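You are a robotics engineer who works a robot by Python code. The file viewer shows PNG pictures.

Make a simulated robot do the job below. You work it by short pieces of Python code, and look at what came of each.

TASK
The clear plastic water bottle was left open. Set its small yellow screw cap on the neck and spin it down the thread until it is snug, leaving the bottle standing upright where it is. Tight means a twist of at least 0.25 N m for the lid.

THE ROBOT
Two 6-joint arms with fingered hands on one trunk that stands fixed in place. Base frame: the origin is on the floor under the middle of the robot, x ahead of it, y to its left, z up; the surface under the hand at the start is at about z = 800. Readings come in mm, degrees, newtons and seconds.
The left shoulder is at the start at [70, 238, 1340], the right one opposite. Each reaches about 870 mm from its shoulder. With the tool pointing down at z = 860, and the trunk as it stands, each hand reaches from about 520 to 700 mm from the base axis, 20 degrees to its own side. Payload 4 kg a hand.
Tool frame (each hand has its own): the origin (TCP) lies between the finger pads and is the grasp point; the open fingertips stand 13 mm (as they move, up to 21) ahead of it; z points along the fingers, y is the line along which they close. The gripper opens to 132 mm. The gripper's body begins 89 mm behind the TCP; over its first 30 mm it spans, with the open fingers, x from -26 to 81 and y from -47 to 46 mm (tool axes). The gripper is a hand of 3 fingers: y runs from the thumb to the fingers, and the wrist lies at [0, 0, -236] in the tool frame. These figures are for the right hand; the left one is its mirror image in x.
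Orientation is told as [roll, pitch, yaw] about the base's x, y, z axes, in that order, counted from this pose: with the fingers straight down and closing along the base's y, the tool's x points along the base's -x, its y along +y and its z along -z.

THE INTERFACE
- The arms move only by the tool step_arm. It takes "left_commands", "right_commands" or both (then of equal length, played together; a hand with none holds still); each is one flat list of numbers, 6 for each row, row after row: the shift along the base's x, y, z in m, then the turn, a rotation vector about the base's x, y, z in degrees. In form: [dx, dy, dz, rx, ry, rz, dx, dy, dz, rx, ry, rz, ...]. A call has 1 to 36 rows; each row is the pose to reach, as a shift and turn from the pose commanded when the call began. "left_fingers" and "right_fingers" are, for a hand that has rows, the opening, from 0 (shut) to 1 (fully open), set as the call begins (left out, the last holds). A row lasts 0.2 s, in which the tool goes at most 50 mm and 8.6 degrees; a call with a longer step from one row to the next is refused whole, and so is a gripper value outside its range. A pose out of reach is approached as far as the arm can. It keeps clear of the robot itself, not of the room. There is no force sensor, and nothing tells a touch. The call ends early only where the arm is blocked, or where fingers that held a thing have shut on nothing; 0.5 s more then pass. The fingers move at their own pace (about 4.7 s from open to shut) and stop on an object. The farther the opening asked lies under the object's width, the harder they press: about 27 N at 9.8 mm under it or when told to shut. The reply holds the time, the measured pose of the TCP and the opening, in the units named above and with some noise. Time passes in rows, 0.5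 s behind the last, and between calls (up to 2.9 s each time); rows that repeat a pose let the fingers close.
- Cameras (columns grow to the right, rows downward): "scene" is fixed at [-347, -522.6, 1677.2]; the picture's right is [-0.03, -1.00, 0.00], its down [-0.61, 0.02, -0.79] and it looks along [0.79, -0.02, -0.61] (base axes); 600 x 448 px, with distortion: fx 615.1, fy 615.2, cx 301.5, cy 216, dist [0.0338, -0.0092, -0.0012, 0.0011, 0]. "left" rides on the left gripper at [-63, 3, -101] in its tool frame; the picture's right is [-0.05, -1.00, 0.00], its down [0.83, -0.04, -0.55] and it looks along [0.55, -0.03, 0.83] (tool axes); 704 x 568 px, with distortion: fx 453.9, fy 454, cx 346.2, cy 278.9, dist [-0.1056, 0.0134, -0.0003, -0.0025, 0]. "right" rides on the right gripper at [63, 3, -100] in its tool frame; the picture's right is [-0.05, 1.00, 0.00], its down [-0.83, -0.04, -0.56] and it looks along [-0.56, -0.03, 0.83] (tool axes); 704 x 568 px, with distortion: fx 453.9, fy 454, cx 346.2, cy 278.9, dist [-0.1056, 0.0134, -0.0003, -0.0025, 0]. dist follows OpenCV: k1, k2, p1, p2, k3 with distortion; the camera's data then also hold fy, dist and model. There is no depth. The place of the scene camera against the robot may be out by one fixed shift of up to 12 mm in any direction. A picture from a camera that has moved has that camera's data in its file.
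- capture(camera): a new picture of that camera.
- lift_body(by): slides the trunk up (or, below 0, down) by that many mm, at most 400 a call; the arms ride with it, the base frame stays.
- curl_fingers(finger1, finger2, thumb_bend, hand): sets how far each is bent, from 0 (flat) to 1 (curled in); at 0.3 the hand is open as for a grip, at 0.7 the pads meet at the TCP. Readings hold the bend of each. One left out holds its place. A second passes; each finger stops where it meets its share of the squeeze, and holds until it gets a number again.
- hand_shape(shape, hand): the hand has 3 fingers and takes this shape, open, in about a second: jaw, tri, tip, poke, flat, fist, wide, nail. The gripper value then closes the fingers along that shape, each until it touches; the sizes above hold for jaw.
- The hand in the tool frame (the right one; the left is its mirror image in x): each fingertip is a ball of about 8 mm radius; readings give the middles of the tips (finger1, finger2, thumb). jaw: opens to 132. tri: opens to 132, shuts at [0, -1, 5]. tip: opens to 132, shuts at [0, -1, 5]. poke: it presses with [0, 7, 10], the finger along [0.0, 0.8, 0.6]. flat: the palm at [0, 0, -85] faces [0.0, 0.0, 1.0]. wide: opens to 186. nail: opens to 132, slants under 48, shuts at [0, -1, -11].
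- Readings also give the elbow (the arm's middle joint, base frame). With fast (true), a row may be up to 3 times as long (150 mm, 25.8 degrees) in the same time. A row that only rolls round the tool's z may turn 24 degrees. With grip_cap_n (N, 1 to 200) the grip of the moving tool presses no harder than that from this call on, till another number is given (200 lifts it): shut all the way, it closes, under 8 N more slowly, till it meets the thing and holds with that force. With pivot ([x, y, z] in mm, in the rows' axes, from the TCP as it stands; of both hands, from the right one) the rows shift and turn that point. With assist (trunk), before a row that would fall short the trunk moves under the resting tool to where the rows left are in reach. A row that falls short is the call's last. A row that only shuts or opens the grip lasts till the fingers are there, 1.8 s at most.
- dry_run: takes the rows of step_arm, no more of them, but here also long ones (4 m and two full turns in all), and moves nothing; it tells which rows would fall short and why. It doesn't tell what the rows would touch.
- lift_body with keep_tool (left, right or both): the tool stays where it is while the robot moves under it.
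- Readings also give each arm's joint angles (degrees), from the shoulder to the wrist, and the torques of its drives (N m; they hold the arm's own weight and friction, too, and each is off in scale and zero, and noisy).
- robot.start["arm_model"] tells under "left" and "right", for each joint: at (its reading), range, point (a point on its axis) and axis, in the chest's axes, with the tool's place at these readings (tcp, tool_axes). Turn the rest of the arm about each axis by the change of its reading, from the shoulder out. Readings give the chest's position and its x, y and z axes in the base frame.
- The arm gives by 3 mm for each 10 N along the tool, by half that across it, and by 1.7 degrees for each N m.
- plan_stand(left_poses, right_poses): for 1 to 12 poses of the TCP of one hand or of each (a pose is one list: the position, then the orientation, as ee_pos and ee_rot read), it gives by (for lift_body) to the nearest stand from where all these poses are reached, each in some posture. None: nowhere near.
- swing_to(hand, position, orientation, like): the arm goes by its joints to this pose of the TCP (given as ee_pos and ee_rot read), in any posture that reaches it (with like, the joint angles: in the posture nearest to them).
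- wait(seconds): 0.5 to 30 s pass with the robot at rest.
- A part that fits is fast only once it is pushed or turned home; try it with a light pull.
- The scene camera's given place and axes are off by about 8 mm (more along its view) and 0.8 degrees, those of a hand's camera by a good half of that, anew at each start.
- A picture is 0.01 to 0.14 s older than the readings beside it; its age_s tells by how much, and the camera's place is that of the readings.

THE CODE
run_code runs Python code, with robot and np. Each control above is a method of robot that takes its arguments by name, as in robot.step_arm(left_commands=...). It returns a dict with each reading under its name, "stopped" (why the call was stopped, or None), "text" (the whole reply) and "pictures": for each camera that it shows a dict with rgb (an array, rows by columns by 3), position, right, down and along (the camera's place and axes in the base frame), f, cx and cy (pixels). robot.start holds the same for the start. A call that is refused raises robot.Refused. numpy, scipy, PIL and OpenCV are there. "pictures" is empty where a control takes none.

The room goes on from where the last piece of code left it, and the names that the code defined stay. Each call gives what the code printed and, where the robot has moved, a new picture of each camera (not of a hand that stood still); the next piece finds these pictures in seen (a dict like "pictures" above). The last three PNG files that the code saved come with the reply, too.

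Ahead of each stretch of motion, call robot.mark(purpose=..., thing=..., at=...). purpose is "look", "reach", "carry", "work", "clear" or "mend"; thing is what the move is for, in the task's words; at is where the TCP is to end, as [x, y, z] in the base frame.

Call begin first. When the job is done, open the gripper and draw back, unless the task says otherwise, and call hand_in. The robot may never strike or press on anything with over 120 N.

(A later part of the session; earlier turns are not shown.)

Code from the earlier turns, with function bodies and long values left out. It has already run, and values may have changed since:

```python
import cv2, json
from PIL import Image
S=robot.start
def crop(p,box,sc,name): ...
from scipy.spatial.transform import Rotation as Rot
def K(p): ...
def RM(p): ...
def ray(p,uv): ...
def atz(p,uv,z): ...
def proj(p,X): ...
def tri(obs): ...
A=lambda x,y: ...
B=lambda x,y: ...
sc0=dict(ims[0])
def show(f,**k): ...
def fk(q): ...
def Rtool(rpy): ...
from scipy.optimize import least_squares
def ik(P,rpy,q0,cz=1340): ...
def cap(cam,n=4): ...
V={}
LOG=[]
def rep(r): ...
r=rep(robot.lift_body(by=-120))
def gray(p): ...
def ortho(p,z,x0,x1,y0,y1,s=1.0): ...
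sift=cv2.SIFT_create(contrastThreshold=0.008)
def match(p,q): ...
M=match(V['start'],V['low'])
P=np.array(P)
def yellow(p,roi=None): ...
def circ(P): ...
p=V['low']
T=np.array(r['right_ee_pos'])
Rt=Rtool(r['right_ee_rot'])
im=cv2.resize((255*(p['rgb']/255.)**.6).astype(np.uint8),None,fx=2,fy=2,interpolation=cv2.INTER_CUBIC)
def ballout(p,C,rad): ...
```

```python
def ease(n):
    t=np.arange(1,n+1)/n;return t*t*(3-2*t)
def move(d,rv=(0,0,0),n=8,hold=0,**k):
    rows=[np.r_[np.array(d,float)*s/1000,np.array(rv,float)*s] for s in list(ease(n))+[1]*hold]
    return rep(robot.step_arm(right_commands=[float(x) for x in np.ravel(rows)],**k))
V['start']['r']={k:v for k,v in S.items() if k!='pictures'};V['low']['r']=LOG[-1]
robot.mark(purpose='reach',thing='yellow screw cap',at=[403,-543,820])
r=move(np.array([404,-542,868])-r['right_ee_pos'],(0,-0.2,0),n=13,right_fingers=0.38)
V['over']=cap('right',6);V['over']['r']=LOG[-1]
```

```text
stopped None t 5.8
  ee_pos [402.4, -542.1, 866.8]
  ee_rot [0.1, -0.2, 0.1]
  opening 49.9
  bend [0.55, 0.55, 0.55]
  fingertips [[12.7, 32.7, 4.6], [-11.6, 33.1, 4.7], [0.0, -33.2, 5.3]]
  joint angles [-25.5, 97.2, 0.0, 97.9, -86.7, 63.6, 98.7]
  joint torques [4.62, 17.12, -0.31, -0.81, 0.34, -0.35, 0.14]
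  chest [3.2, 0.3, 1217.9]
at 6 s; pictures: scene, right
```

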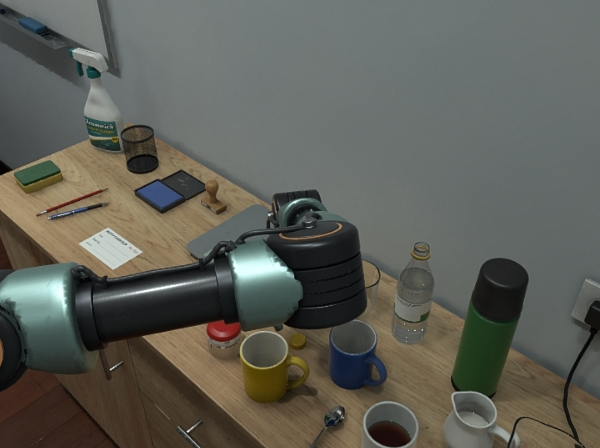

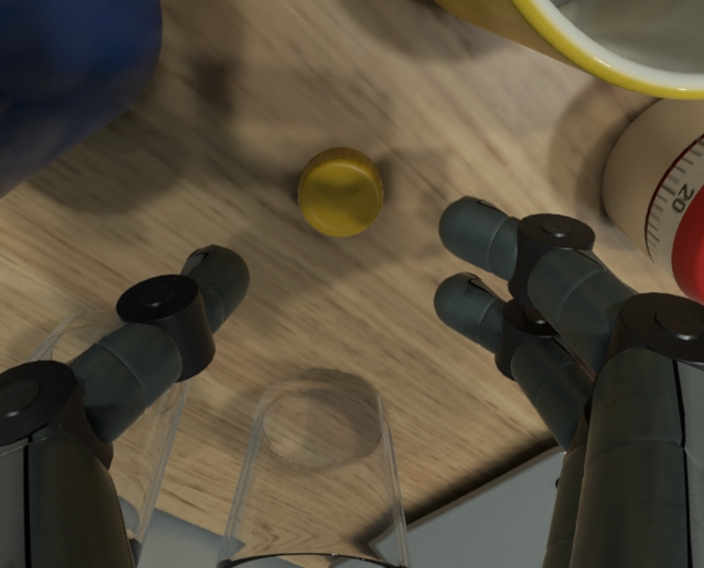

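```python
def bright(p,g=.6):
    q=dict(p);q['rgb']=(255*(p['rgb']/255.)**g).astype(np.uint8);return q
p=V['over'];r=p['r'];T=np.array(r['right_ee_pos']);Rt=Rtool(r['right_ee_rot'])
for k in V:
    rr=V[k]['r'];Rk=Rtool(rr['right_ee_rot']);print(k,(Rk.T@(V[k]['position']-rr['right_ee_pos'])).round(2),(RM(V[k])@Rk).round(4).tolist())
im=cv2.resize(bright(p)['rgb'],None,fx=3,fy=3,interpolation=cv2.INTER_CUBIC)
for f in r['right_fingertips']:
    cv2.polylines(im,[(ballout(p,T+Rt@f,8)*3+1).round().astype(np.int32)],True,(255,0,0),1)
Image.fromarray(im[360:1140,420:1740]).save('a.png')
```

```text
start [  63.16    3.19 -101.48] [[-0.0509, 0.9987, -0.0021], [-0.8296, -0.0435, -0.5566], [-0.556, -0.0266, 0.8308]]
low [  62.75    2.4  -100.58] [[-0.0513, 0.9987, -0.0014], [-0.83, -0.0434, -0.5561], [-0.5554, -0.0273, 0.8311]]
over [  63.05    2.79 -100.42] [[-0.0504, 0.9987, 0.0003], [-0.8308, -0.0417, -0.555], [-0.5542, -0.0282, 0.8319]]
at 6 s; pictures: a.png
```

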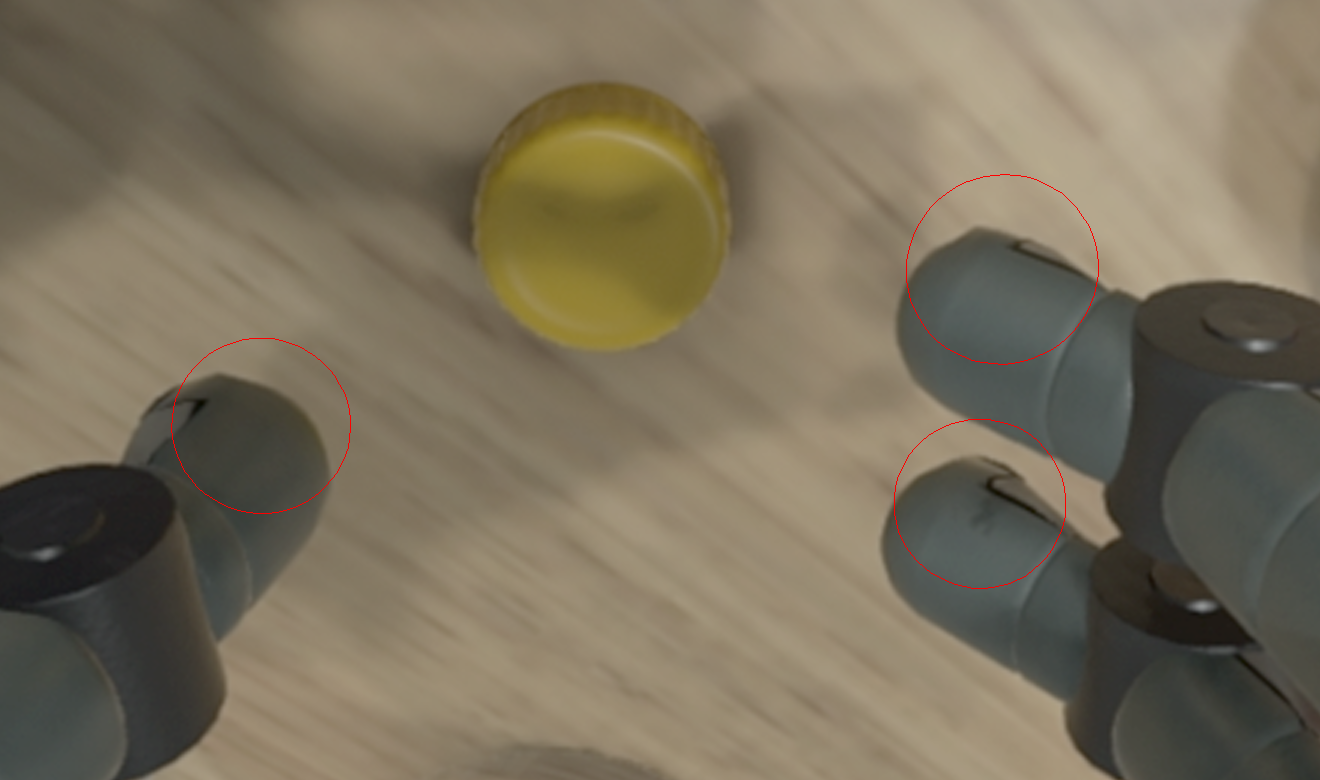

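```python
def plane_matches(p,q,z,box,s=0.5,w=20,step=24,sr=14,thr=.8):
    x0,x1,y0,y1=box
    def prep(p):
        o=cv2.cvtColor(ortho(p,z,x0,x1,y0,y1,s),cv2.COLOR_RGB2GRAY).astype(np.float32)
        oc=ortho(p,z,x0,x1,y0,y1,s).astype(int);ok=(oc[...,0]>oc[...,2]+15)&(oc[...,0]<oc[...,2]*2)
        l=np.log(o+5);return cv2.GaussianBlur(l,(0,0),1.2)-cv2.GaussianBlur(l,(0,0),6),ok
    a,oa=prep(p);b,ob=prep(q);out=[]
    for i in range(w+sr,a.shape[0]-w-sr,step):
        for j in range(w+sr,a.shape[1]-w-sr,step):
            if not(oa[i-w:i+w+1,j-w:j+w+1].all() and ob[i-w-4:i+w+5,j-w-4:j+w+5].all()): continue
            c=cv2.matchTemplate(b[i-w-sr:i+w+sr+1,j-w-sr:j+w+sr+1],a[i-w:i+w+1,j-w:j+w+1],cv2.TM_CCOEFF_NORMED)
            u,v=np.unravel_index(c.argmax(),c.shape)
            if c.max()<thr or min(u,v)==0 or max(u,v)==2*sr: continue
            g=np.array([(c[u+1,v]-c[u-1,v])/2,(c[u,v+1]-c[u,v-1])/2]);h=(c[u+1,v+1]+c[u-1,v-1]-c[u+1,v-1]-c[u-1,v+1])/4
            H=np.array([[c[u+1,v]+c[u-1,v]-2*c[u,v],h],[h,c[u,v+1]+c[u,v-1]-2*c[u,v]]])
            if np.linalg.eigvalsh(H).max()>-.012: continue
            d=-np.linalg.solve(H,g)
            out.append((proj(p,[x0+i*s,y0+j*s,z])[0],proj(q,[x0+(i+u-sr+d[0])*s,y0+(j+v-sr+d[1])*s,z])[0]))
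    return out
PM={('start','low'):plane_matches(V['start'],V['low'],802,(370,600,-700,-250)),('low','over'):plane_matches(V['low'],V['over'],802,(370,520,-680,-420)),('start','over'):plane_matches(V['start'],V['over'],802,(370,520,-680,-420),thr=.75)}
print({k:len(v) for k,v in PM.items()})
c3=lambda L:[((x+420-1)/3,(y+360-1)/3) for x,y in L];c2=lambda L:[((x-.5)/2,(y-.5)/2) for x,y in L]
BALL=[('over',0,c3([(975,228),(940,247),(912,278),(898,320),(903,360),(925,395)])),('over',1,c3([(975,457),(930,470),(897,500),(882,540),(888,575),(910,602)])),('over',2,c3([(220,374),(265,387),(300,415),(322,450),(329,485)])),
('low',0,c2([(1255,382),(1215,397),(1192,420),(1186,445),(1192,470)])),('low',1,c2([(1200,535),(1170,547),(1152,570),(1149,595)])),('low',2,c2([(150,505),(185,515),(207,538),(216,565)]))]
CT=np.array([63,2.8,-100.5]);CR=np.mean([RM(V[k])@Rtool(V[k]['r']['right_ee_rot']) for k in V],0);u_,_,vt_=np.linalg.svd(CR);CR=u_@vt_
def toolpose(p):
    R=RM(p).T@CR;return np.array(p['position'])-R@CT,R
def toolcam(x):
    q=dict(V['low']);M=Rot.from_rotvec(np.radians(x[3:6])).as_matrix()@CR
    q['position']=CT+x[:3];q['right'],q['down'],q['along']=M;return q
def corr(p,x,e=np.zeros(6)):
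    T,R=toolpose(p);T=T+e[:3];R=Rot.from_rotvec(np.radians(e[3:])).as_matrix()@R
    t=toolcam(x);q=dict(p);q['position']=T+R@t['position'];q['right'],q['down'],q['along']=RM(t)@R.T;return q
def rays(p,uv):
    n=cv2.undistortPointsIter(np.array(uv,float).reshape(-1,1,2),K(p),np.array(p['dist'],float),None,None,(3,30,1e-9))[:,0]
    d=np.c_[n,np.ones(len(n))]@RM(p);return d/np.linalg.norm(d,axis=1)[:,None]
def atzs(p,uv,z):
    d=rays(p,uv);return p['position']+d*((z-p['position'][2])/d[:,2])[:,None]
def calib(names):
    def f(x):
        res=[x[:3]/3,x[3:6]/.3,[(x[7]-8)/.4]];t=toolcam(x)
        for k,i,uv in BALL:
            C=np.array(V[k]['r']['right_fingertips'][i]);res.append((np.linalg.norm(np.cross(rays(t,uv),C-t['position']),axis=1)-x[7])/.9)
        E={k:x[8+6*i:14+6*i] for i,k in enumerate(names)};C={k:corr(V[k],x,E[k]) for k in names}
        for k in names: res+= [E[k][:3]/.3,E[k][3:]/.06]
        for (a,b),m in PM.items():
            if not m: continue
            m=np.array(m);res.append(((atzs(C[a],m[:,0],x[6])-atzs(C[b],m[:,1],x[6]))[:,:2]/.4).ravel())
        return np.concatenate(res)
    s=least_squares(f,np.r_[np.zeros(6),802,8,np.zeros(6*len(names))],loss='soft_l1')
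    sd=np.sqrt(np.diag(np.linalg.inv(s.jac.T@s.jac)))
    print('x',s.x[:8].round(2),'sd',sd[:8].round(2),'rms',np.sqrt(np.mean(s.fun**2)).round(2));print(s.x[8:].reshape(-1,6).round(2))
    return s.x,{k:corr(V[k],s.x,s.x[8+6*i:14+6*i]) for i,k in enumerate(names)}
X,C=calib(['start','low','over'])
crop(bright(V['over']),(285,135,395,245),9,'a.png')
```

```text
{('start', 'low'): 188, ('low', 'over'): 32, ('start', 'over'): 26}
x [ 2.3600e+00  5.8000e-01  3.2600e+00 -1.4000e-01 -2.2000e-01  3.1000e-01
  8.0158e+02  7.9500e+00] sd [0.61 0.54 0.93 0.11 0.19 0.23 1.17 0.29] rms 0.66
[[-0.03 -0.11  0.09 -0.01  0.02  0.05]
 [ 0.12  0.27 -0.54  0.04 -0.04  0.  ]
 [-0.09 -0.1   0.22 -0.02  0.02 -0.05]]
at 6 s; pictures: a.png
```

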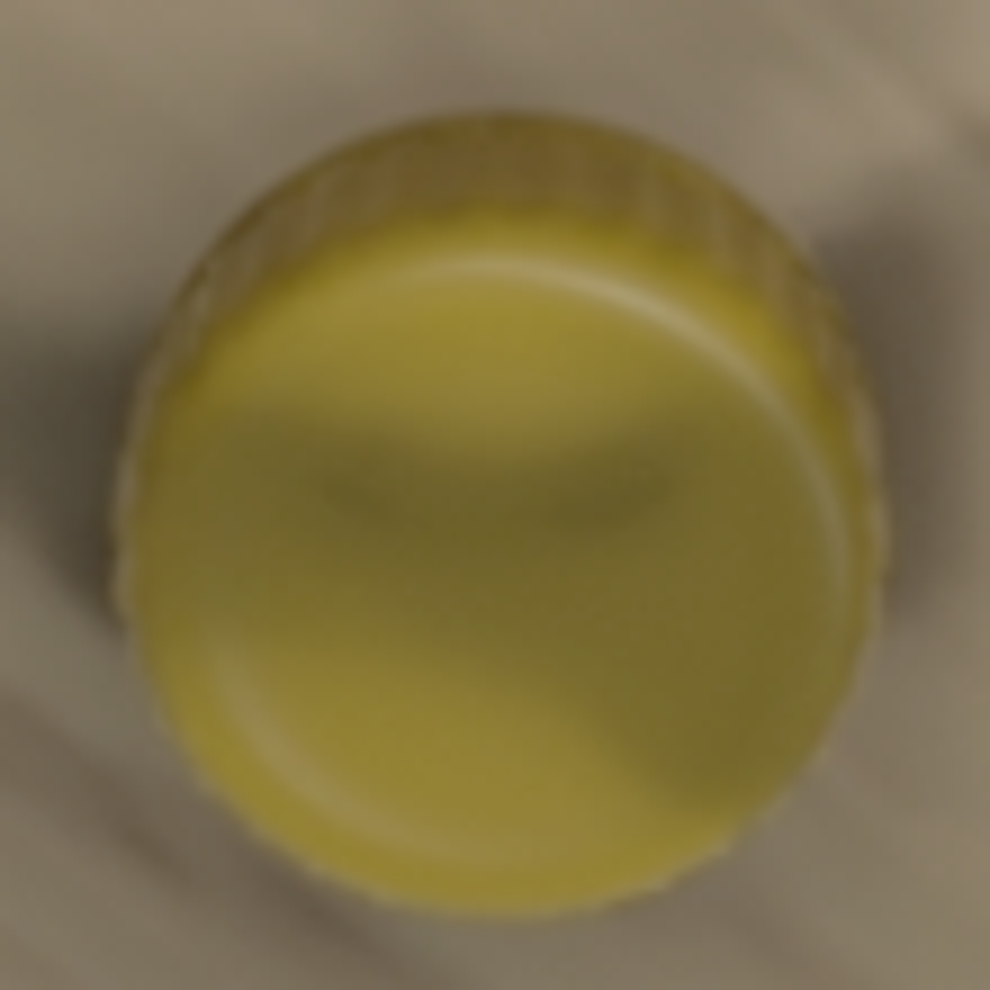

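```python
np.set_printoptions(suppress=True)
def cc(L,box,s): return np.array([(box[0]+(x+.5)/s-.5,box[1]+(y+.5)/s-.5) for x,y in L])
bot=cc([(500,108),(400,120),(300,170),(220,250),(600,120),(700,168),(780,240)],(285,135),9)
top=cc([(112,540),(135,670),(200,790),(290,865),(400,908),(500,920),(620,903),(730,850),(820,760),(870,660),(888,540),(500,205),(350,235),(650,228)],(285,135),9)
def f(x): return np.r_[np.linalg.norm(atzs(C['over'],bot,X[6])[:,:2]-x[:2],axis=1)-x[2],np.linalg.norm(atzs(C['over'],top,X[6]+x[3])[:,:2]-x[:2],axis=1)-x[2]]
s=least_squares(f,[404,-542,15,12]);print(s.x.round(2),s.fun.round(2))
# scene: cap side height
for uv in [(443,412),(443,478),(443,205),(443,308)]:
    o,d=ray(sc0,cc([uv],(270,320),16)[0]);print(uv,[(o+d*(xx-o[0])/d[0]).round(1) for xx in (403-15,403,403+15)])
print(toolpose(V['over']))
```

```text
[ 402.71 -543.82   15.37   11.69] [ 0.12  0.16 -0.1  -0.39  0.16 -0.04 -0.19  0.09 -0.1   0.12  0.15  0.04
  0.   -0.   -0.05 -0.13 -0.1   0.11  0.01 -0.1   0.24]
(443, 412) [array([ 388. , -533.2,  817.9]), array([ 403. , -533.4,  800.4]), array([ 418. , -533.7,  782.8])]
(443, 478) [array([ 388. , -533.2,  806.7]), array([ 403. , -533.4,  788.9]), array([ 418. , -533.6,  771.2])]
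(443, 205) [array([ 388. , -533.4,  852.2]), array([ 403. , -533.6,  835.4]), array([ 418. , -533.8,  818.5])]
(443, 308) [array([ 388. , -533.3,  835.3]), array([ 403. , -533.5,  818.1]), array([ 418. , -533.7,  800.9])]
(array([ 402.23912193, -542.21703294,  866.64535588]), array([[-0.99999481, -0.00223364,  0.00232034],
       [-0.00223267,  0.99999742,  0.00042091],
       [-0.00232128,  0.00041573, -0.99999722]]))
at 6 s; pictures: none, as the robot has not moved
```

```python
robot.mark(purpose='reach',thing='yellow screw cap',at=[403,-545,815])
T,_=toolpose(V['over'])
r=move(np.array([403.3,-545.3,814.9])-T,(0,0.15,-0.1),n=7)
V['at']=cap('right',6);V['at']['r']=LOG[-1]
print(toolpose(V['at']))
PM[('over','at')]=plane_matches(V['over'],V['at'],805,(335,500,-640,-440),s=0.35,thr=.75);print(len(PM[('over','at')]))
X,C=calib(['start','low','over','at'])
def ring(c,rad,z,n=60):
    t=np.linspace(0,2*np.pi,n);return np.c_[c[0]+rad*np.cos(t),c[1]+rad*np.sin(t),np.full(n,z)]
def draw(p,curves,box,s,name,g=.6):
    im=np.array(Image.fromarray(bright(p,g)['rgb']).crop(box).resize((int((box[2]-box[0])*s),int((box[3]-box[1])*s)),Image.BICUBIC))
    cols=[(255,0,0),(0,255,0),(0,100,255),(255,0,255),(0,255,255)]
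    for i,uv in enumerate(curves): cv2.polylines(im,[((uv-box[:2]+.5)*s-.5).round().astype(np.int32)],False,cols[i%5],1)
    Image.fromarray(im).save(name)
draw(C['at'],[proj(C['at'],ring(s.x,15.4,X[6]+h)) for h in(0,11.7)]+[ballout(toolcam(X),np.array(f),8) for f in r['right_fingertips']],(150,150,560,400),3,'a.png')
```

```text
stopped None t 7.6
  ee_pos [403.7, -546.2, 814.2]
  ee_rot [0.1, -0.2, 0.0]
  opening 49.9
  bend [0.55, 0.55, 0.55]
  fingertips [[12.7, 32.7, 4.6], [-11.6, 33.1, 4.7], [0.0, -33.2, 5.3]]
  joint angles [-47.1, 112.9, 0.0, 93.0, -70.1, 41.6, 94.1]
  joint torques [7.48, 10.59, -0.24, -2.2, 0.0, 0.02, 0.19]
  chest [3.4, 0.3, 1217.8]
(array([ 403.14637408, -544.97756593,  815.46578136]), array([[-0.99999947, -0.00086267, -0.0005573 ],
       [-0.00086249,  0.99999958, -0.00031745],
       [ 0.00055757, -0.00031697, -0.99999979]]))
29
x [  2.33   0.65   3.21  -0.18  -0.18   0.22 801.1    7.96] sd [0.61 0.52 0.93 0.1  0.18 0.22 1.03 0.29] rms 0.65
[[-0.01 -0.11  0.12 -0.01  0.02  0.05]
 [ 0.04  0.31 -0.64  0.04 -0.04  0.  ]
 [-0.45 -0.05  0.04 -0.01  0.05 -0.05]
 [ 0.33 -0.07  0.13 -0.   -0.02 -0.  ]]
at 8 s; pictures: scene, right, a.png
```

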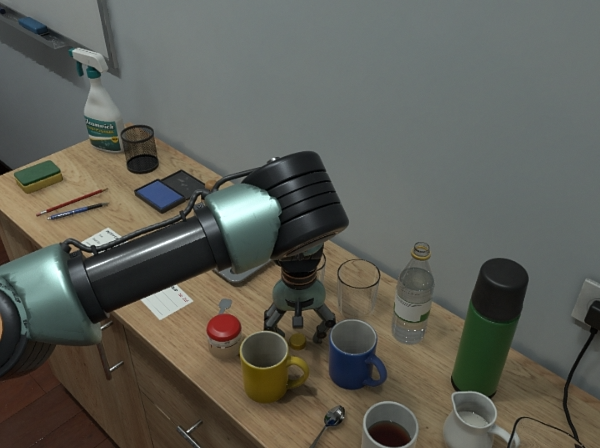

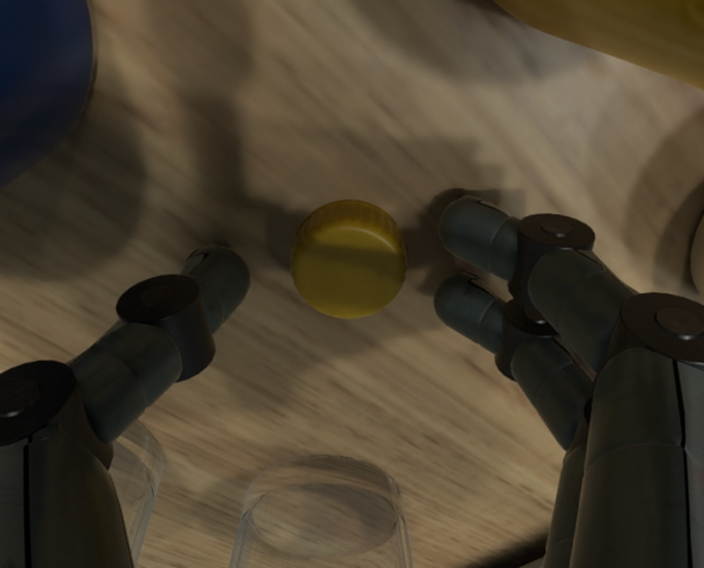

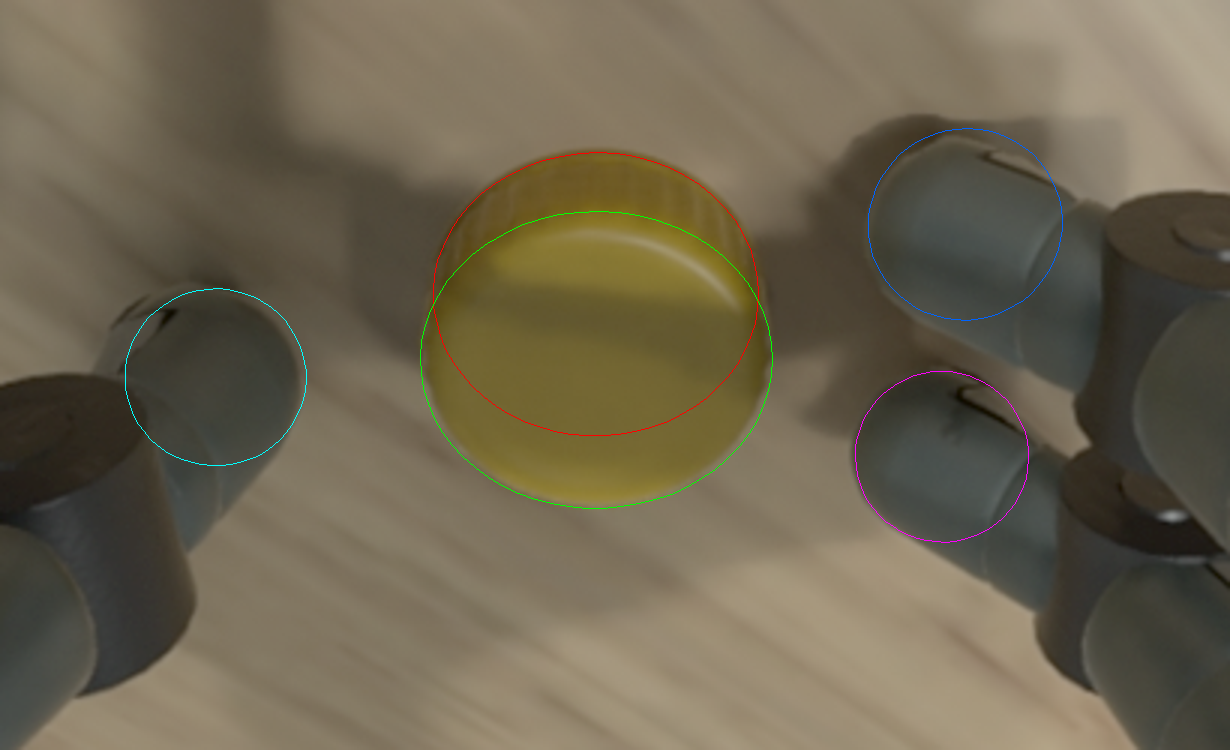

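```python
r=rep(robot.step_arm(right_commands=[0,0,-.0011,0,0,0]*6,right_fingers=0.0))
V['grip']=cap('right',6);V['grip']['r']=LOG[-1]
print(toolpose(V['grip']))
C['grip']=corr(V['grip'],X)
draw(C['grip'],[proj(C['grip'],ring(s.x,15.4,X[6]+h)) for h in(0,11.7)]+[ballout(toolcam(X),np.array(f),8) for f in r['right_fingertips']],(200,150,500,370),4,'a.png')
```

```text
stopped None t 9.3
  ee_pos [404.4, -544.8, 815.1]
  ee_rot [0.1, -0.2, 0.1]
  opening 25.5
  bend [0.63, 0.63, 0.63]
  fingertips [[12.3, 20.5, 5.8], [-12.1, 18.7, 4.8], [0.5, -18.8, 2.4]]
  joint angles [-47.8, 113.4, 0.0, 92.8, -69.5, 40.9, 93.8]
  joint torques [7.28, 9.48, 0.01, -3.12, 0.09, 0.18, 0.09]
  chest [3.4, 0.5, 1217.8]
(array([ 402.66225481, -545.2571789 ,  813.77516509]), array([[-0.99999988,  0.00033707, -0.00036611],
       [ 0.00033684,  0.99999974,  0.00063722],
       [ 0.00036632,  0.0006371 , -0.99999973]]))
at 9 s; pictures: scene, right, a.png
```

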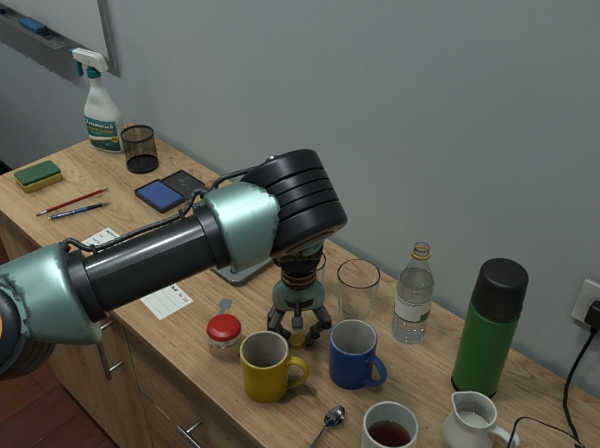

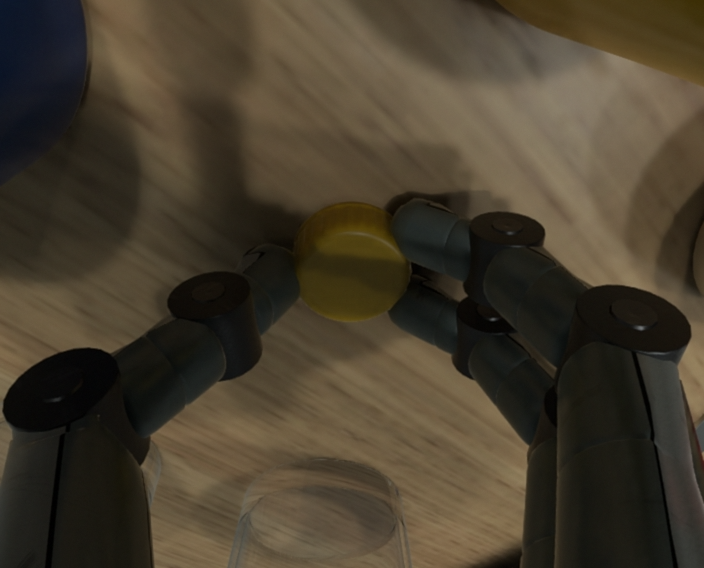

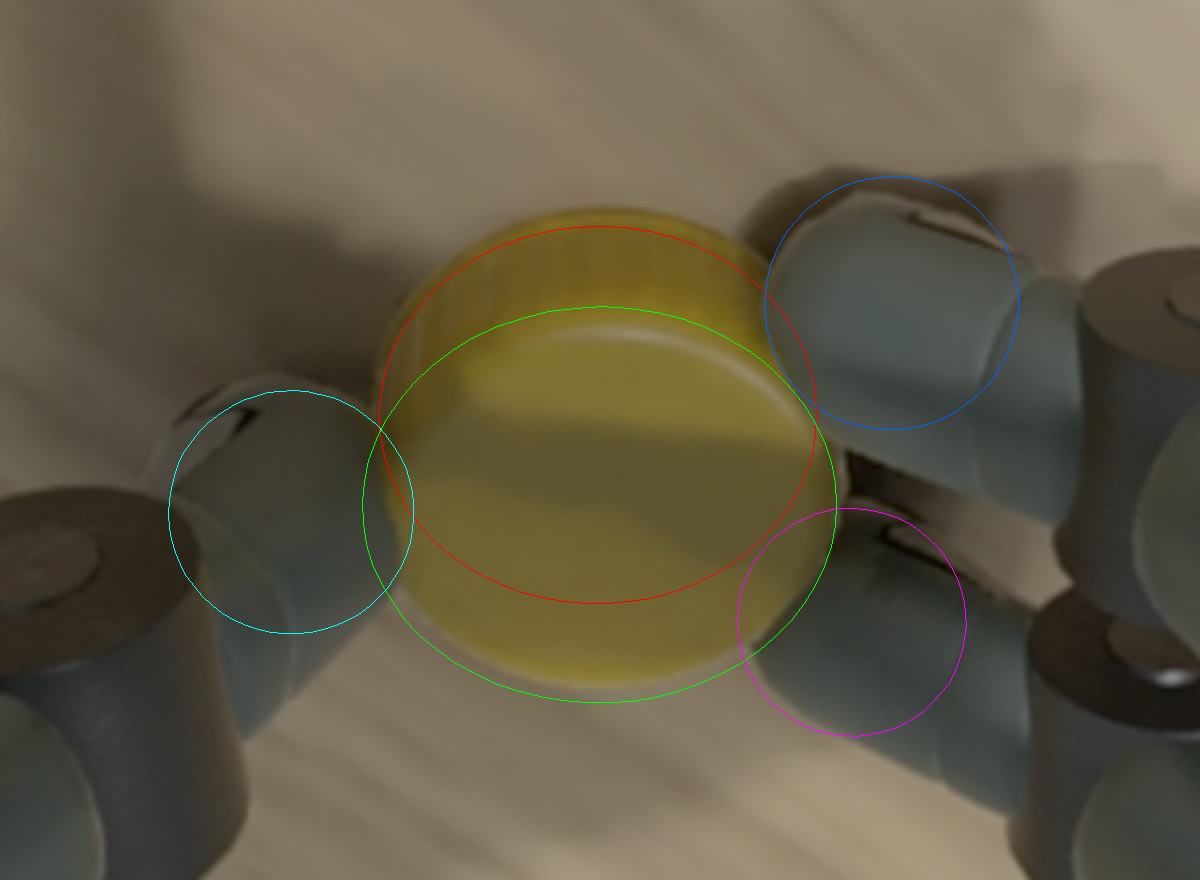

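```python
V['grip2']=cap('right',12)
def enh(p,box,s,name,lo=None,hi=None):
    a=p['rgb'][box[1]:box[3],box[0]:box[2]].astype(float)
    lo=np.percentile(a,.5) if lo is None else lo;hi=np.percentile(a,99.7) if hi is None else hi
    a=(255*np.clip((a-lo)/(hi-lo),0,1)**.8).astype(np.uint8)
    Image.fromarray(a).resize((int(a.shape[1]*s),int(a.shape[0]*s)),Image.BICUBIC).save(name)
enh(V['grip2'],(280,190,424,334),7,'a.png');enh(V['at'],(280,190,424,334),7,'b.png')
```

```text
at 9 s; pictures: a.png, b.png
```

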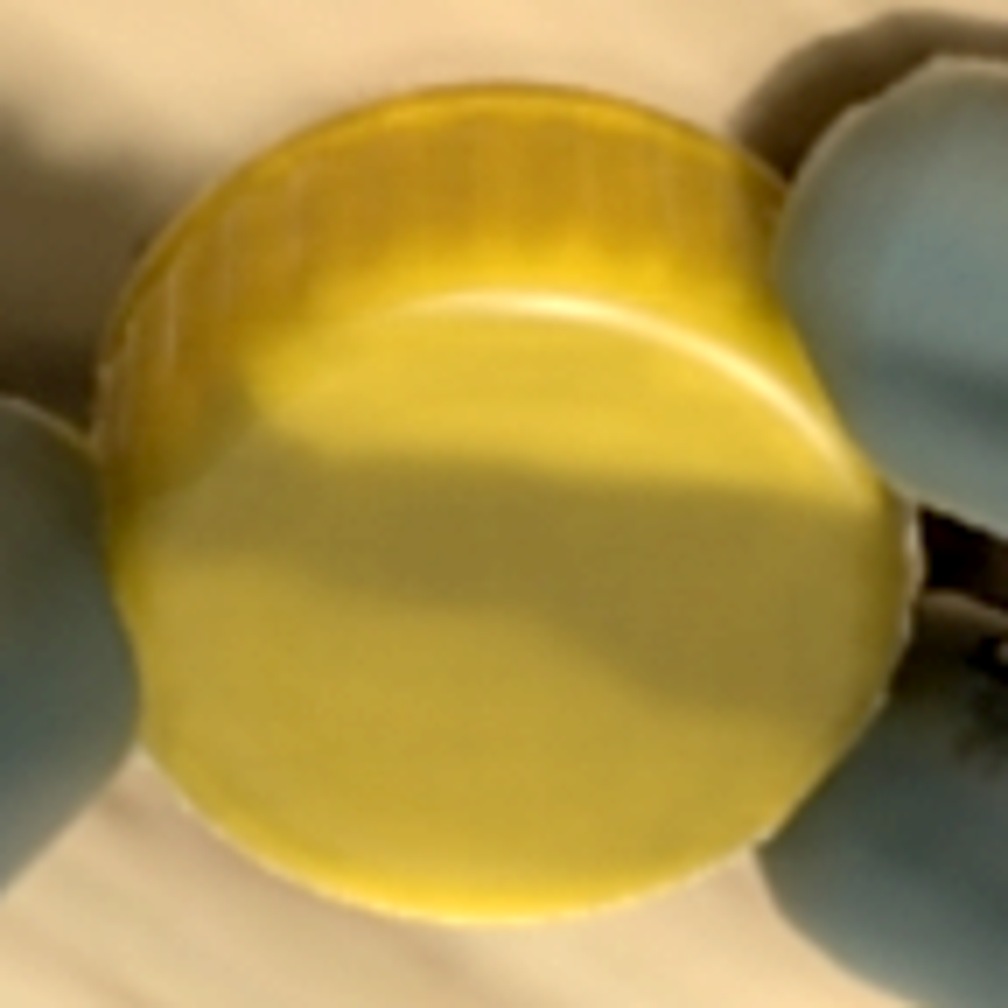

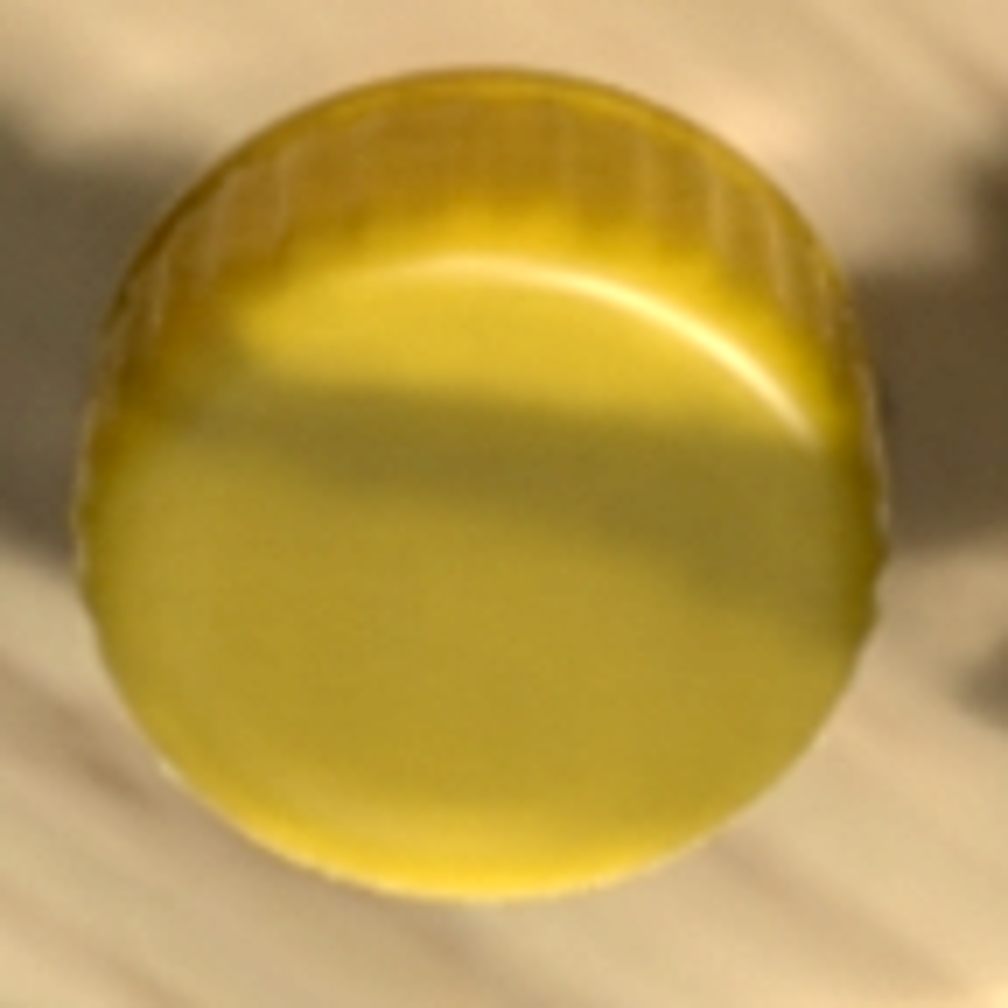

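```python
from scipy.ndimage import map_coordinates
TC=toolcam(X)
def capfit(bot,top,shape=None,x0=(0,1,13,0,0),cam=None):
    cam=cam or TC
    db=rays(cam,bot);dt=rays(cam,top);o=cam['position']
    def f(x):
        if shape is None: c=np.array([x[0],x[1],x0[2]]);n=np.array([0,0,-1.]);R,h=x[2:4]
        else: c=x[:3];n=np.array([np.tan(np.radians(x[3])),np.tan(np.radians(x[4])),-1]);n/=np.linalg.norm(n);R,h=shape
        out=[]
        for d,cc_ in((db,c),(dt,c+n*h)):
            P=o+d*(((cc_-o)@n)/(d@n))[:,None];out.append(np.linalg.norm(P-cc_,axis=1)-R)
        return np.concatenate(out)
    s=least_squares(f,[0,1,15,12] if shape is None else x0);sd=np.sqrt(np.diag(np.linalg.inv(s.jac.T@s.jac)))*s.fun.std()
    print(s.x.round(2),'sd',sd.round(2),'rms',s.fun.std().round(3));return s.x
def edges(p,c,angs,r0,r1):
    g=p['rgb'].astype(float);yl=(g[...,0]+g[...,1])/2-g[...,2]*1.5
    out=[]
    for a in np.radians(angs):
        rr=np.arange(r0,r1,.1);v=0
        for da in(-.02,0,.02): v=v+map_coordinates(yl,[c[1]-rr*np.sin(a+da),c[0]+rr*np.cos(a+da)],order=1)/3
        gr=v[:-30]-v[30:];i=gr.argmax()+15;lo=v[min(i+35,len(v)-1)];hi=v[max(i-35,0)]
        j=max(i-20,0)+np.argmin(abs(v[max(i-20,0):i+20]-(lo+hi)/2));out.append((c[0]+rr[j]*np.cos(a),c[1]-rr[j]*np.sin(a)))
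    return np.array(out)
AB=np.arange(56,156,4);AT=np.r_[np.arange(220,304,4),np.arange(342,358,4)]
b,t=edges(V['at'],(348.5,259),AB,45,72),edges(V['at'],(348.5,259),AT,45,72)
sh=capfit(b,t,x0=(0,0,14.4))
b,t=edges(V['grip2'],(352,261),AB,45,72),edges(V['grip2'],(352,261),AT,45,72)
capfit(b,t,sh[2:4])
bx=(280,190)
sh2=capfit(cc([(480,66),(380,78),(280,122),(190,195),(120,295),(580,78),(680,120),(760,182),(830,280)],bx,7),cc([(76,540),(110,690),(180,785),(280,858),(380,893),(490,904),(600,888),(720,835),(820,740),(875,620),(888,540)],bx,7),x0=(0,0,14.4))
capfit(cc([(505,82),(400,92),(300,130),(210,195),(130,290),(600,93),(700,133),(770,182)],bx,7),cc([(185,805),(280,872),(380,910),(500,926),(620,908),(740,856),(885,700),(922,560)],bx,7),sh2[2:4])
```

```text
[ 1.54  1.18 15.03 12.34] sd [0.1  0.03 0.08 0.23] rms 0.126
[ 2.01  1.69 12.25 -1.01  0.14] sd [0.24 0.09 0.28 1.09 0.8 ] rms 0.142
[ 1.6   1.23 14.95 12.98] sd [0.11 0.04 0.08 0.25] rms 0.109
[ 2.13  1.47 12.33 -1.51  4.41] sd [0.19 0.1  0.21 1.02 0.97] rms 0.104
at 9 s; pictures: none, as the robot has not moved
```

```python
ZT=X[6]
def scam(x,p=None):
    q=dict(p or sc0);q['position']=sc0['position']+x[:3];q['right'],q['down'],q['along']=Rot.from_rotvec(np.radians(x[3:6])).as_matrix()@RM(sc0);return q
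o1=ortho(scam(np.array([0,-10,-2,0,0,0])),ZT,330,900,-900,-150,.6);o2=ortho(C['start'],ZT,330,900,-900,-150,.6)
Image.fromarray(o1).save('a.png');Image.fromarray(o2).save('b.png')
m=plane_matches(scam(np.array([0,-10,-2,0,0,0])),C['start'],ZT,(350,1000,-850,-100),s=1.3,w=16,step=10,sr=9,thr=.6);print(len(m))
enh(V['start'],(0,30,130,180),7,'c.png')
```

```text
120
at 9 s; pictures: a.png, b.png, c.png
```

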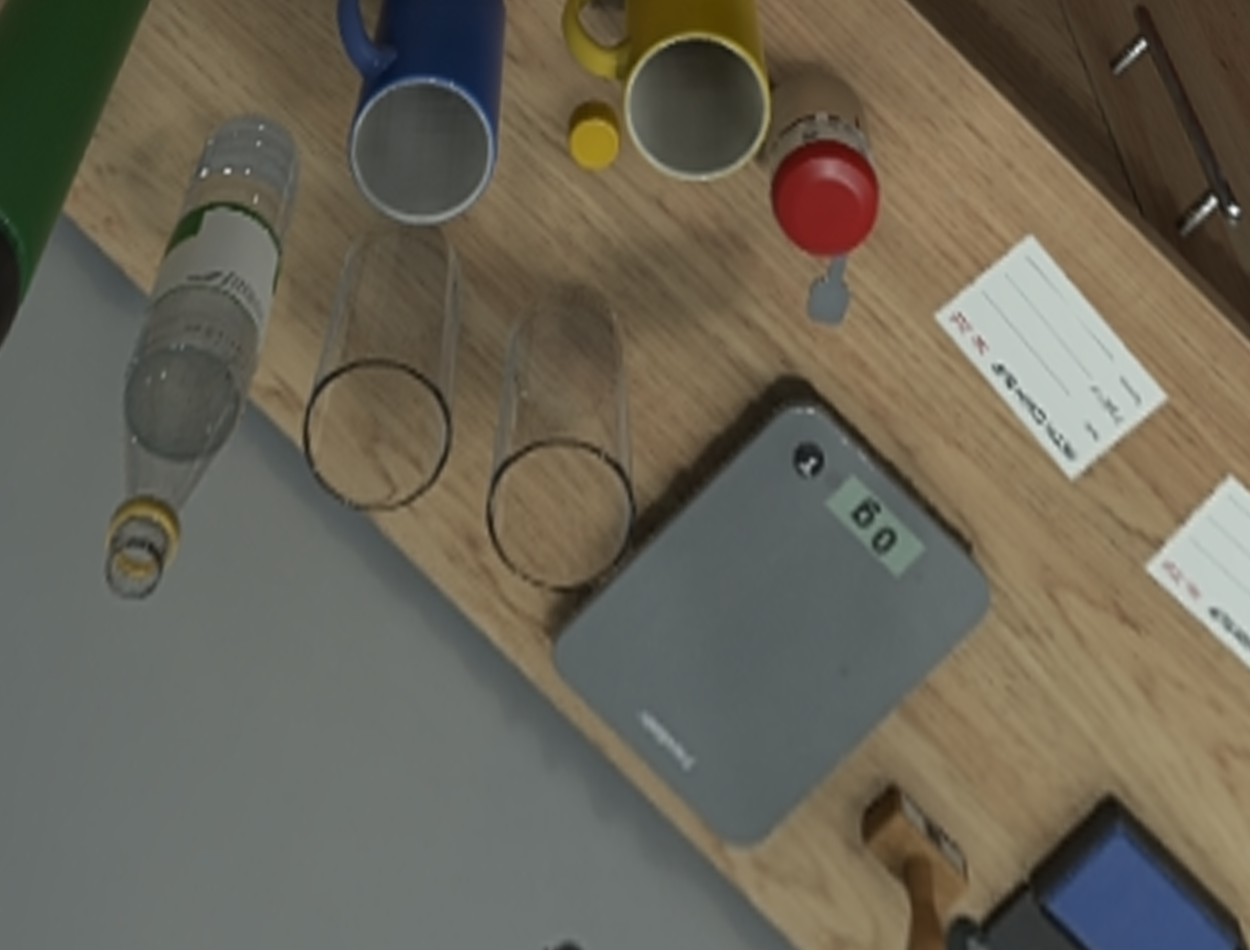

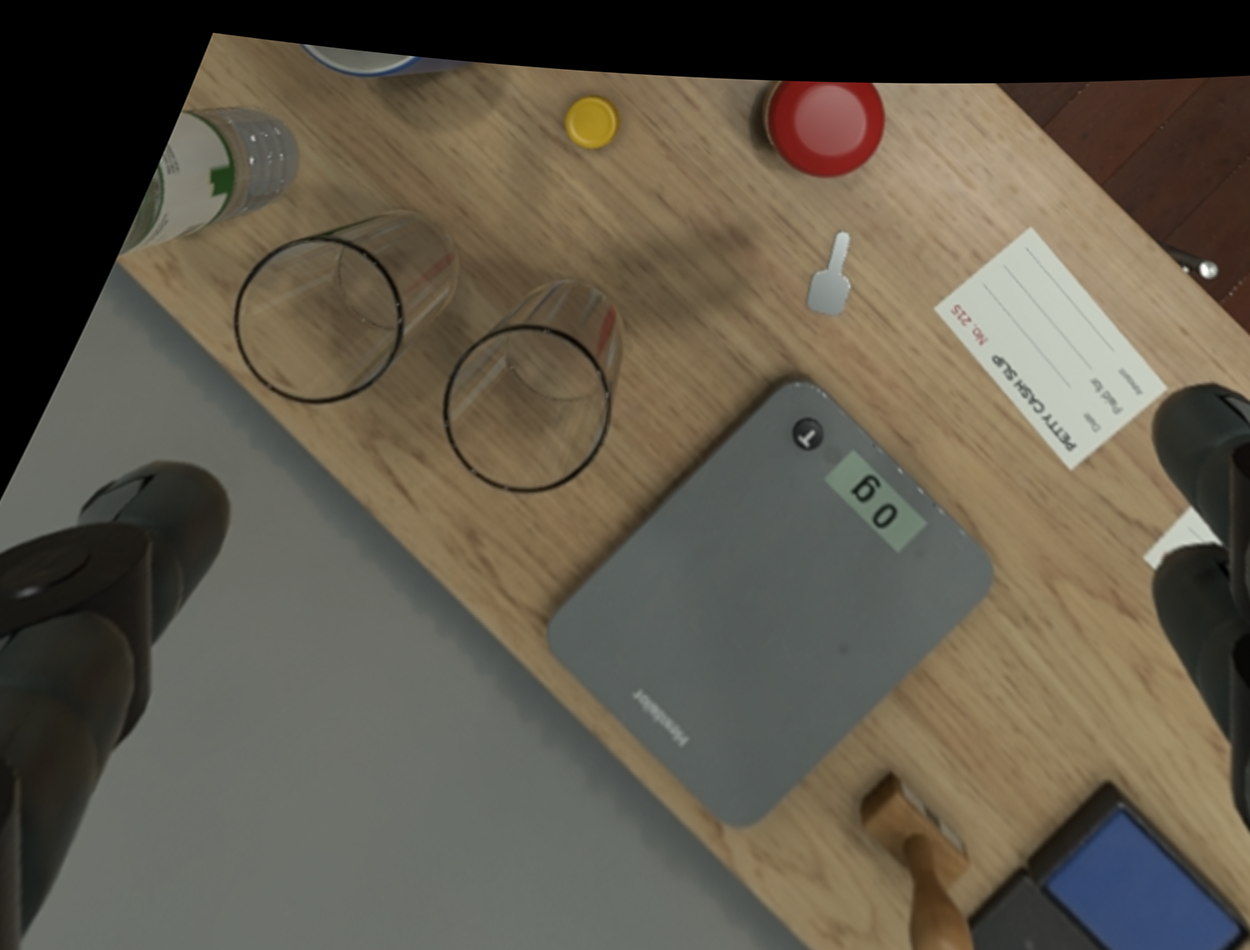

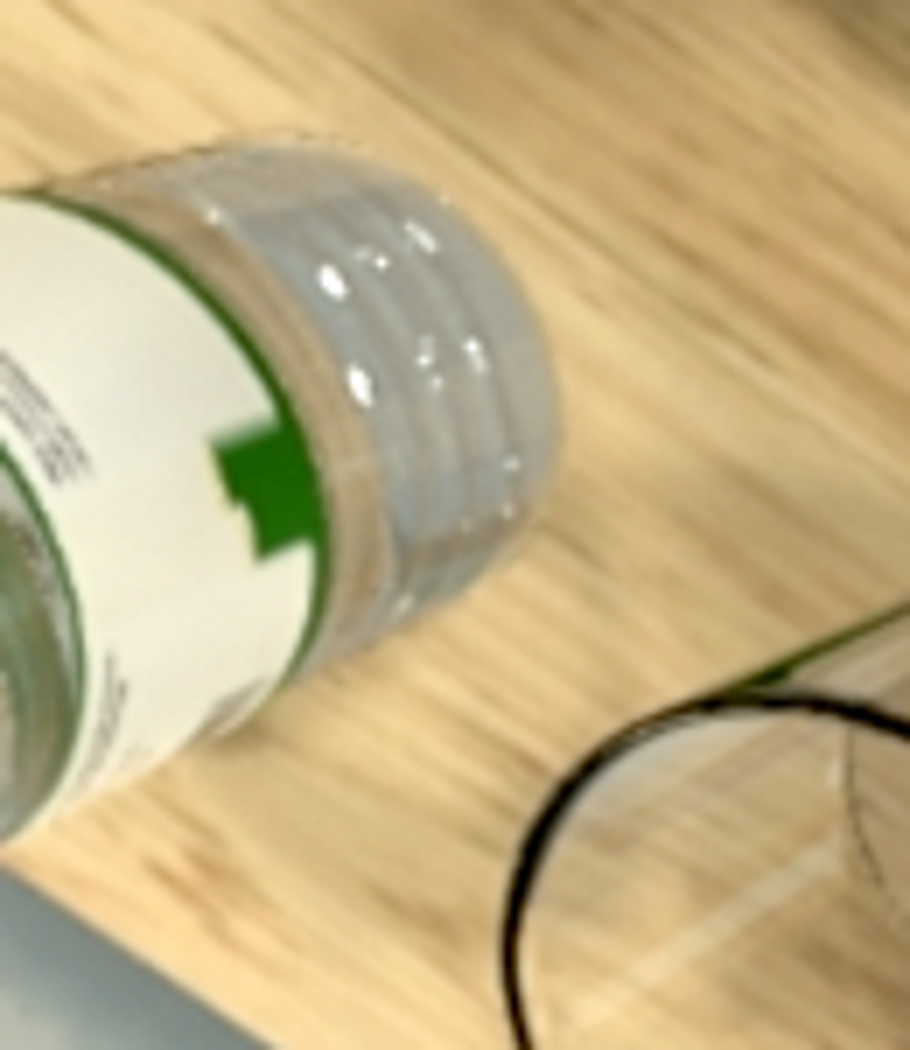

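```python
SM=np.array(m)
def fitscene(extra=[]):
    Pw=atzs(C['start'],SM[:,1],X[6])
    def f(x): return np.r_[((proj(scam(x),Pw)-SM[:,0])/.4).ravel(),x[:3]/8,x[3:]/.5,np.ravel([(proj(scam(x),P)[0]-uv)/.2 for P,uv in extra])]
    s=least_squares(f,np.zeros(6),loss='soft_l1');print(s.x.round(2),np.median(abs(s.fun)));return s.x
XS=fitscene();SC=scam(XS)
bx=(375,232)
lab_s=cc([(178,715),(230,775),(290,805),(350,816),(410,806),(460,775),(488,735)],bx,9)
lab_h=cc([(40,190),(140,228),(220,305),(285,395),(322,490),(330,580),(305,660)],(0,30),7)
def f(x): return np.r_[np.linalg.norm(atzs(SC,lab_s,x[2])[:,:2]-x[:2],axis=1)-x[3],np.linalg.norm(atzs(C['start'],lab_h,x[2])[:,:2]-x[:2],axis=1)-x[3]]
s=least_squares(f,[428,-750,870,32]);print(s.x.round(1),s.fun.round(1));BOT=s.x
for n,uv in [('mouth',(422,136)),('ring',(414,190)),('water',(377,422))]:
    o,d=ray(SC,cc([uv],bx,9)[0]);print(n,(o+d*(BOT[0]-o[0])/d[0]).round(1))
e=np.array([[330+262*.6,-900+118*.6],[330+948*.6,-900+806*.6]]);t=(e[1]-e[0])/np.linalg.norm(e[1]-e[0]);nW=np.array([t[1],-t[0]]);print('wall normal',nW,'dist',(e[0]-BOT[:2])@nW)
print('thermos',atz(SC,A(958,610),ZT),[atz(SC,A(1066,222),z).round() for z in(1050,1060)])
scn=cap('scene',6);enh(scn,(245,230,355,360),8,'a.png')
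```

```text
[ 2.21  1.85  5.04  0.38 -0.5   0.3 ] 0.1700171352931079
[ 424.2 -748.3  866.8   32.5] [-1.1 -0.7 -0.   0.6  0.1 -0.6 -0.1  0.5  0.9 -0.3 -0.2  0.1  0.5  0.3]
mouth [ 424.2 -748.4 1014.2]
ring [ 424.2 -748.6 1001. ]
water [ 424.2 -749.1  941.5]
wall normal [ 0.7081353  -0.70607677] dist 101.67491131920002
thermos [ 307.81028492 -843.9842603   801.09605674] [array([ 321., -849., 1050.]), array([ 310., -843., 1060.])]
at 9 s; pictures: a.png
```

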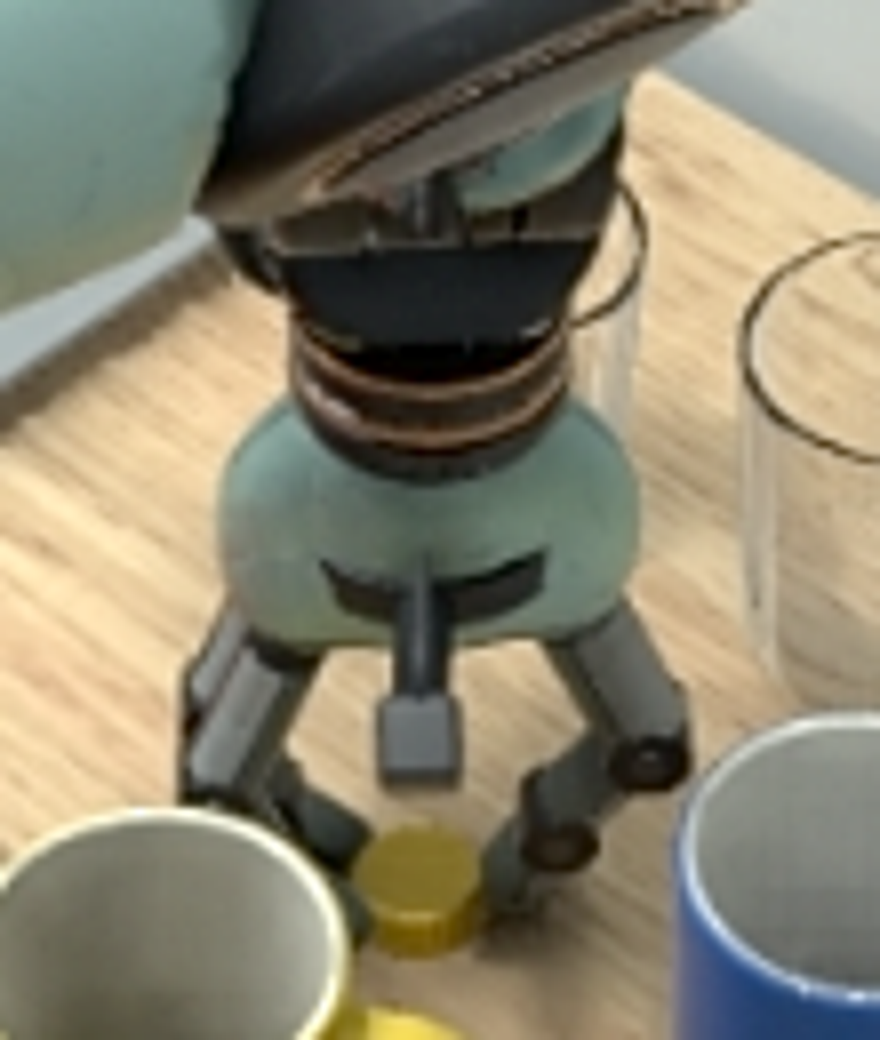

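```python
from scipy.interpolate import PchipInterpolator
T0=np.array([403.0,-545.2,814.0])
kn=[0,1,2,3,4,6,9,14,20,27,32]
Pk=np.array([T0,[403.3,-545.2,821],[407,-545.5,840],[415,-546,867],[424,-548,895],[435,-556,945],[441,-580,995],[440,-630,1040],[434,-685,1055],[427,-735,1053],[424,-748,1048]])
path=PchipInterpolator(kn,Pk)(np.arange(1,33))
w=np.r_[np.zeros(5),3,6,np.full(23,8.2),5,2.4];yaw=np.cumsum(w);print(len(yaw),yaw[-1])
def rv(y): return [0,0,y]
rows=[float(v) for p_,y in zip(path,yaw) for v in np.r_[(p_-T0)/1000,rv(y)]]
show(robot.dry_run,right_commands=rows)
q=r['right_joint angles']
for p_,y in zip(path,yaw):
    q,e=ik(p_+[-4,0,3],[0,0,y],q,1218);print(p_.round(0),round(y),q.round(0),round(e,1))
```

```text
32 204.99999999999994
every row is in reach
right fingertips at the last pose, as now bent (base frame): [[444.0, -761.0, 1043.0], [422.0, -770.0, 1043.0], [417.0, -730.0, 1045.0]]
[ 403. -545.  821.] 0 [-44. 110.   0.  94. -74.  45.  96.] 0.0
[ 407. -546.  840.] 0 [-39. 108.   0.  95. -76.  50.  96.] 0.0
[ 415. -546.  867.] 0 [-33. 106.   0.  95. -77.  56.  96.] 0.0
[ 424. -548.  895.] 0 [-29. 107.   0.  95. -76.  60.  95.] 0.0
[ 430. -551.  922.] 0 [-25. 108.   0.  94. -74.  64.  94.] 0.0
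[ 435. -556.  945.] 3 [-22. 108.   0.  93. -73.  67.  90.] 0.0
[ 438. -563.  964.] 9 [-20. 109.   0.  91. -71.  69.  82.] 0.0
[ 440. -571.  981.] 17 [-19. 110.   0.  89. -70.  71.  72.] 0.0
[ 441. -580.  995.] 25 [-18. 110.   0.  87. -69.  73.  62.] 0.0
[ 441. -589. 1007.] 34 [-17. 111.   0.  85. -68.  75.  52.] 0.0
[ 441. -599. 1018.] 42 [-17. 112.   0.  83. -67.  76.  42.] 0.0
[ 441. -610. 1027.] 50 [-17. 112.   0.  81. -65.  77.  31.] 0.0
[ 440. -620. 1035.] 58 [-17. 113.   0.  78. -64.  78.  21.] 0.0
[ 440. -630. 1040.] 66 [-18. 114.   0.  76. -63.  78.  10.] 0.0
[ 439. -640. 1044.] 75 [-19. 114.   0.  73. -62.  78.  -0.] 0.0
[ 439. -649. 1047.] 83 [-20. 115.   0.  71. -60.  79. -11.] 0.0
[ 438. -659. 1050.] 91 [-21. 115.   0.  68. -59.  79. -21.] 0.0
[ 436. -668. 1053.] 99 [-23. 116.   0.  66. -58.  79. -31.] 0.0
[ 435. -677. 1054.] 107 [-24. 116.   0.  63. -57.  79. -42.] 0.0
[ 434. -685. 1055.] 116 [-26. 117.   0.  61. -55.  79. -52.] 0.0
[ 433. -693. 1055.] 124 [-27. 117.   0.  59. -54.  80. -62.] 0.0
[ 432. -702. 1055.] 132 [-30. 117.   0.  56. -52.  80. -72.] 0.0
[ 431. -710. 1055.] 140 [-32. 118.   0.  53. -50.  80. -83.] 0.0
[ 430. -718. 1054.] 148 [-34. 118.   0.  50. -48.  80. -93.] 0.0
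[ 429. -725. 1054.] 157 [ -36.  119.    0.   47.  -46.   80. -104.] 0.0
[ 428. -730. 1053.] 165 [ -38.  119.    0.   45.  -44.   81. -113.] 0.0
[ 427. -735. 1053.] 173 [ -40.  120.    0.   43.  -43.   81. -123.] 0.0
[ 426. -739. 1052.] 181 [ -41.  120.    0.   41.  -41.   81. -132.] 0.0
[ 426. -742. 1052.] 189 [ -43.  120.    0.   40.  -40.   81. -142.] 0.0
[ 425. -745. 1050.] 198 [ -44.  120.    0.   39.  -39.   81. -151.] 0.0
[ 424. -747. 1049.] 203 [ -45.  120.    0.   38.  -38.   82. -156.] 0.0
[ 424. -748. 1048.] 205 [ -45.  120.    0.   37.  -38.   81. -159.] 0.0
at 9 s; pictures: scene
```

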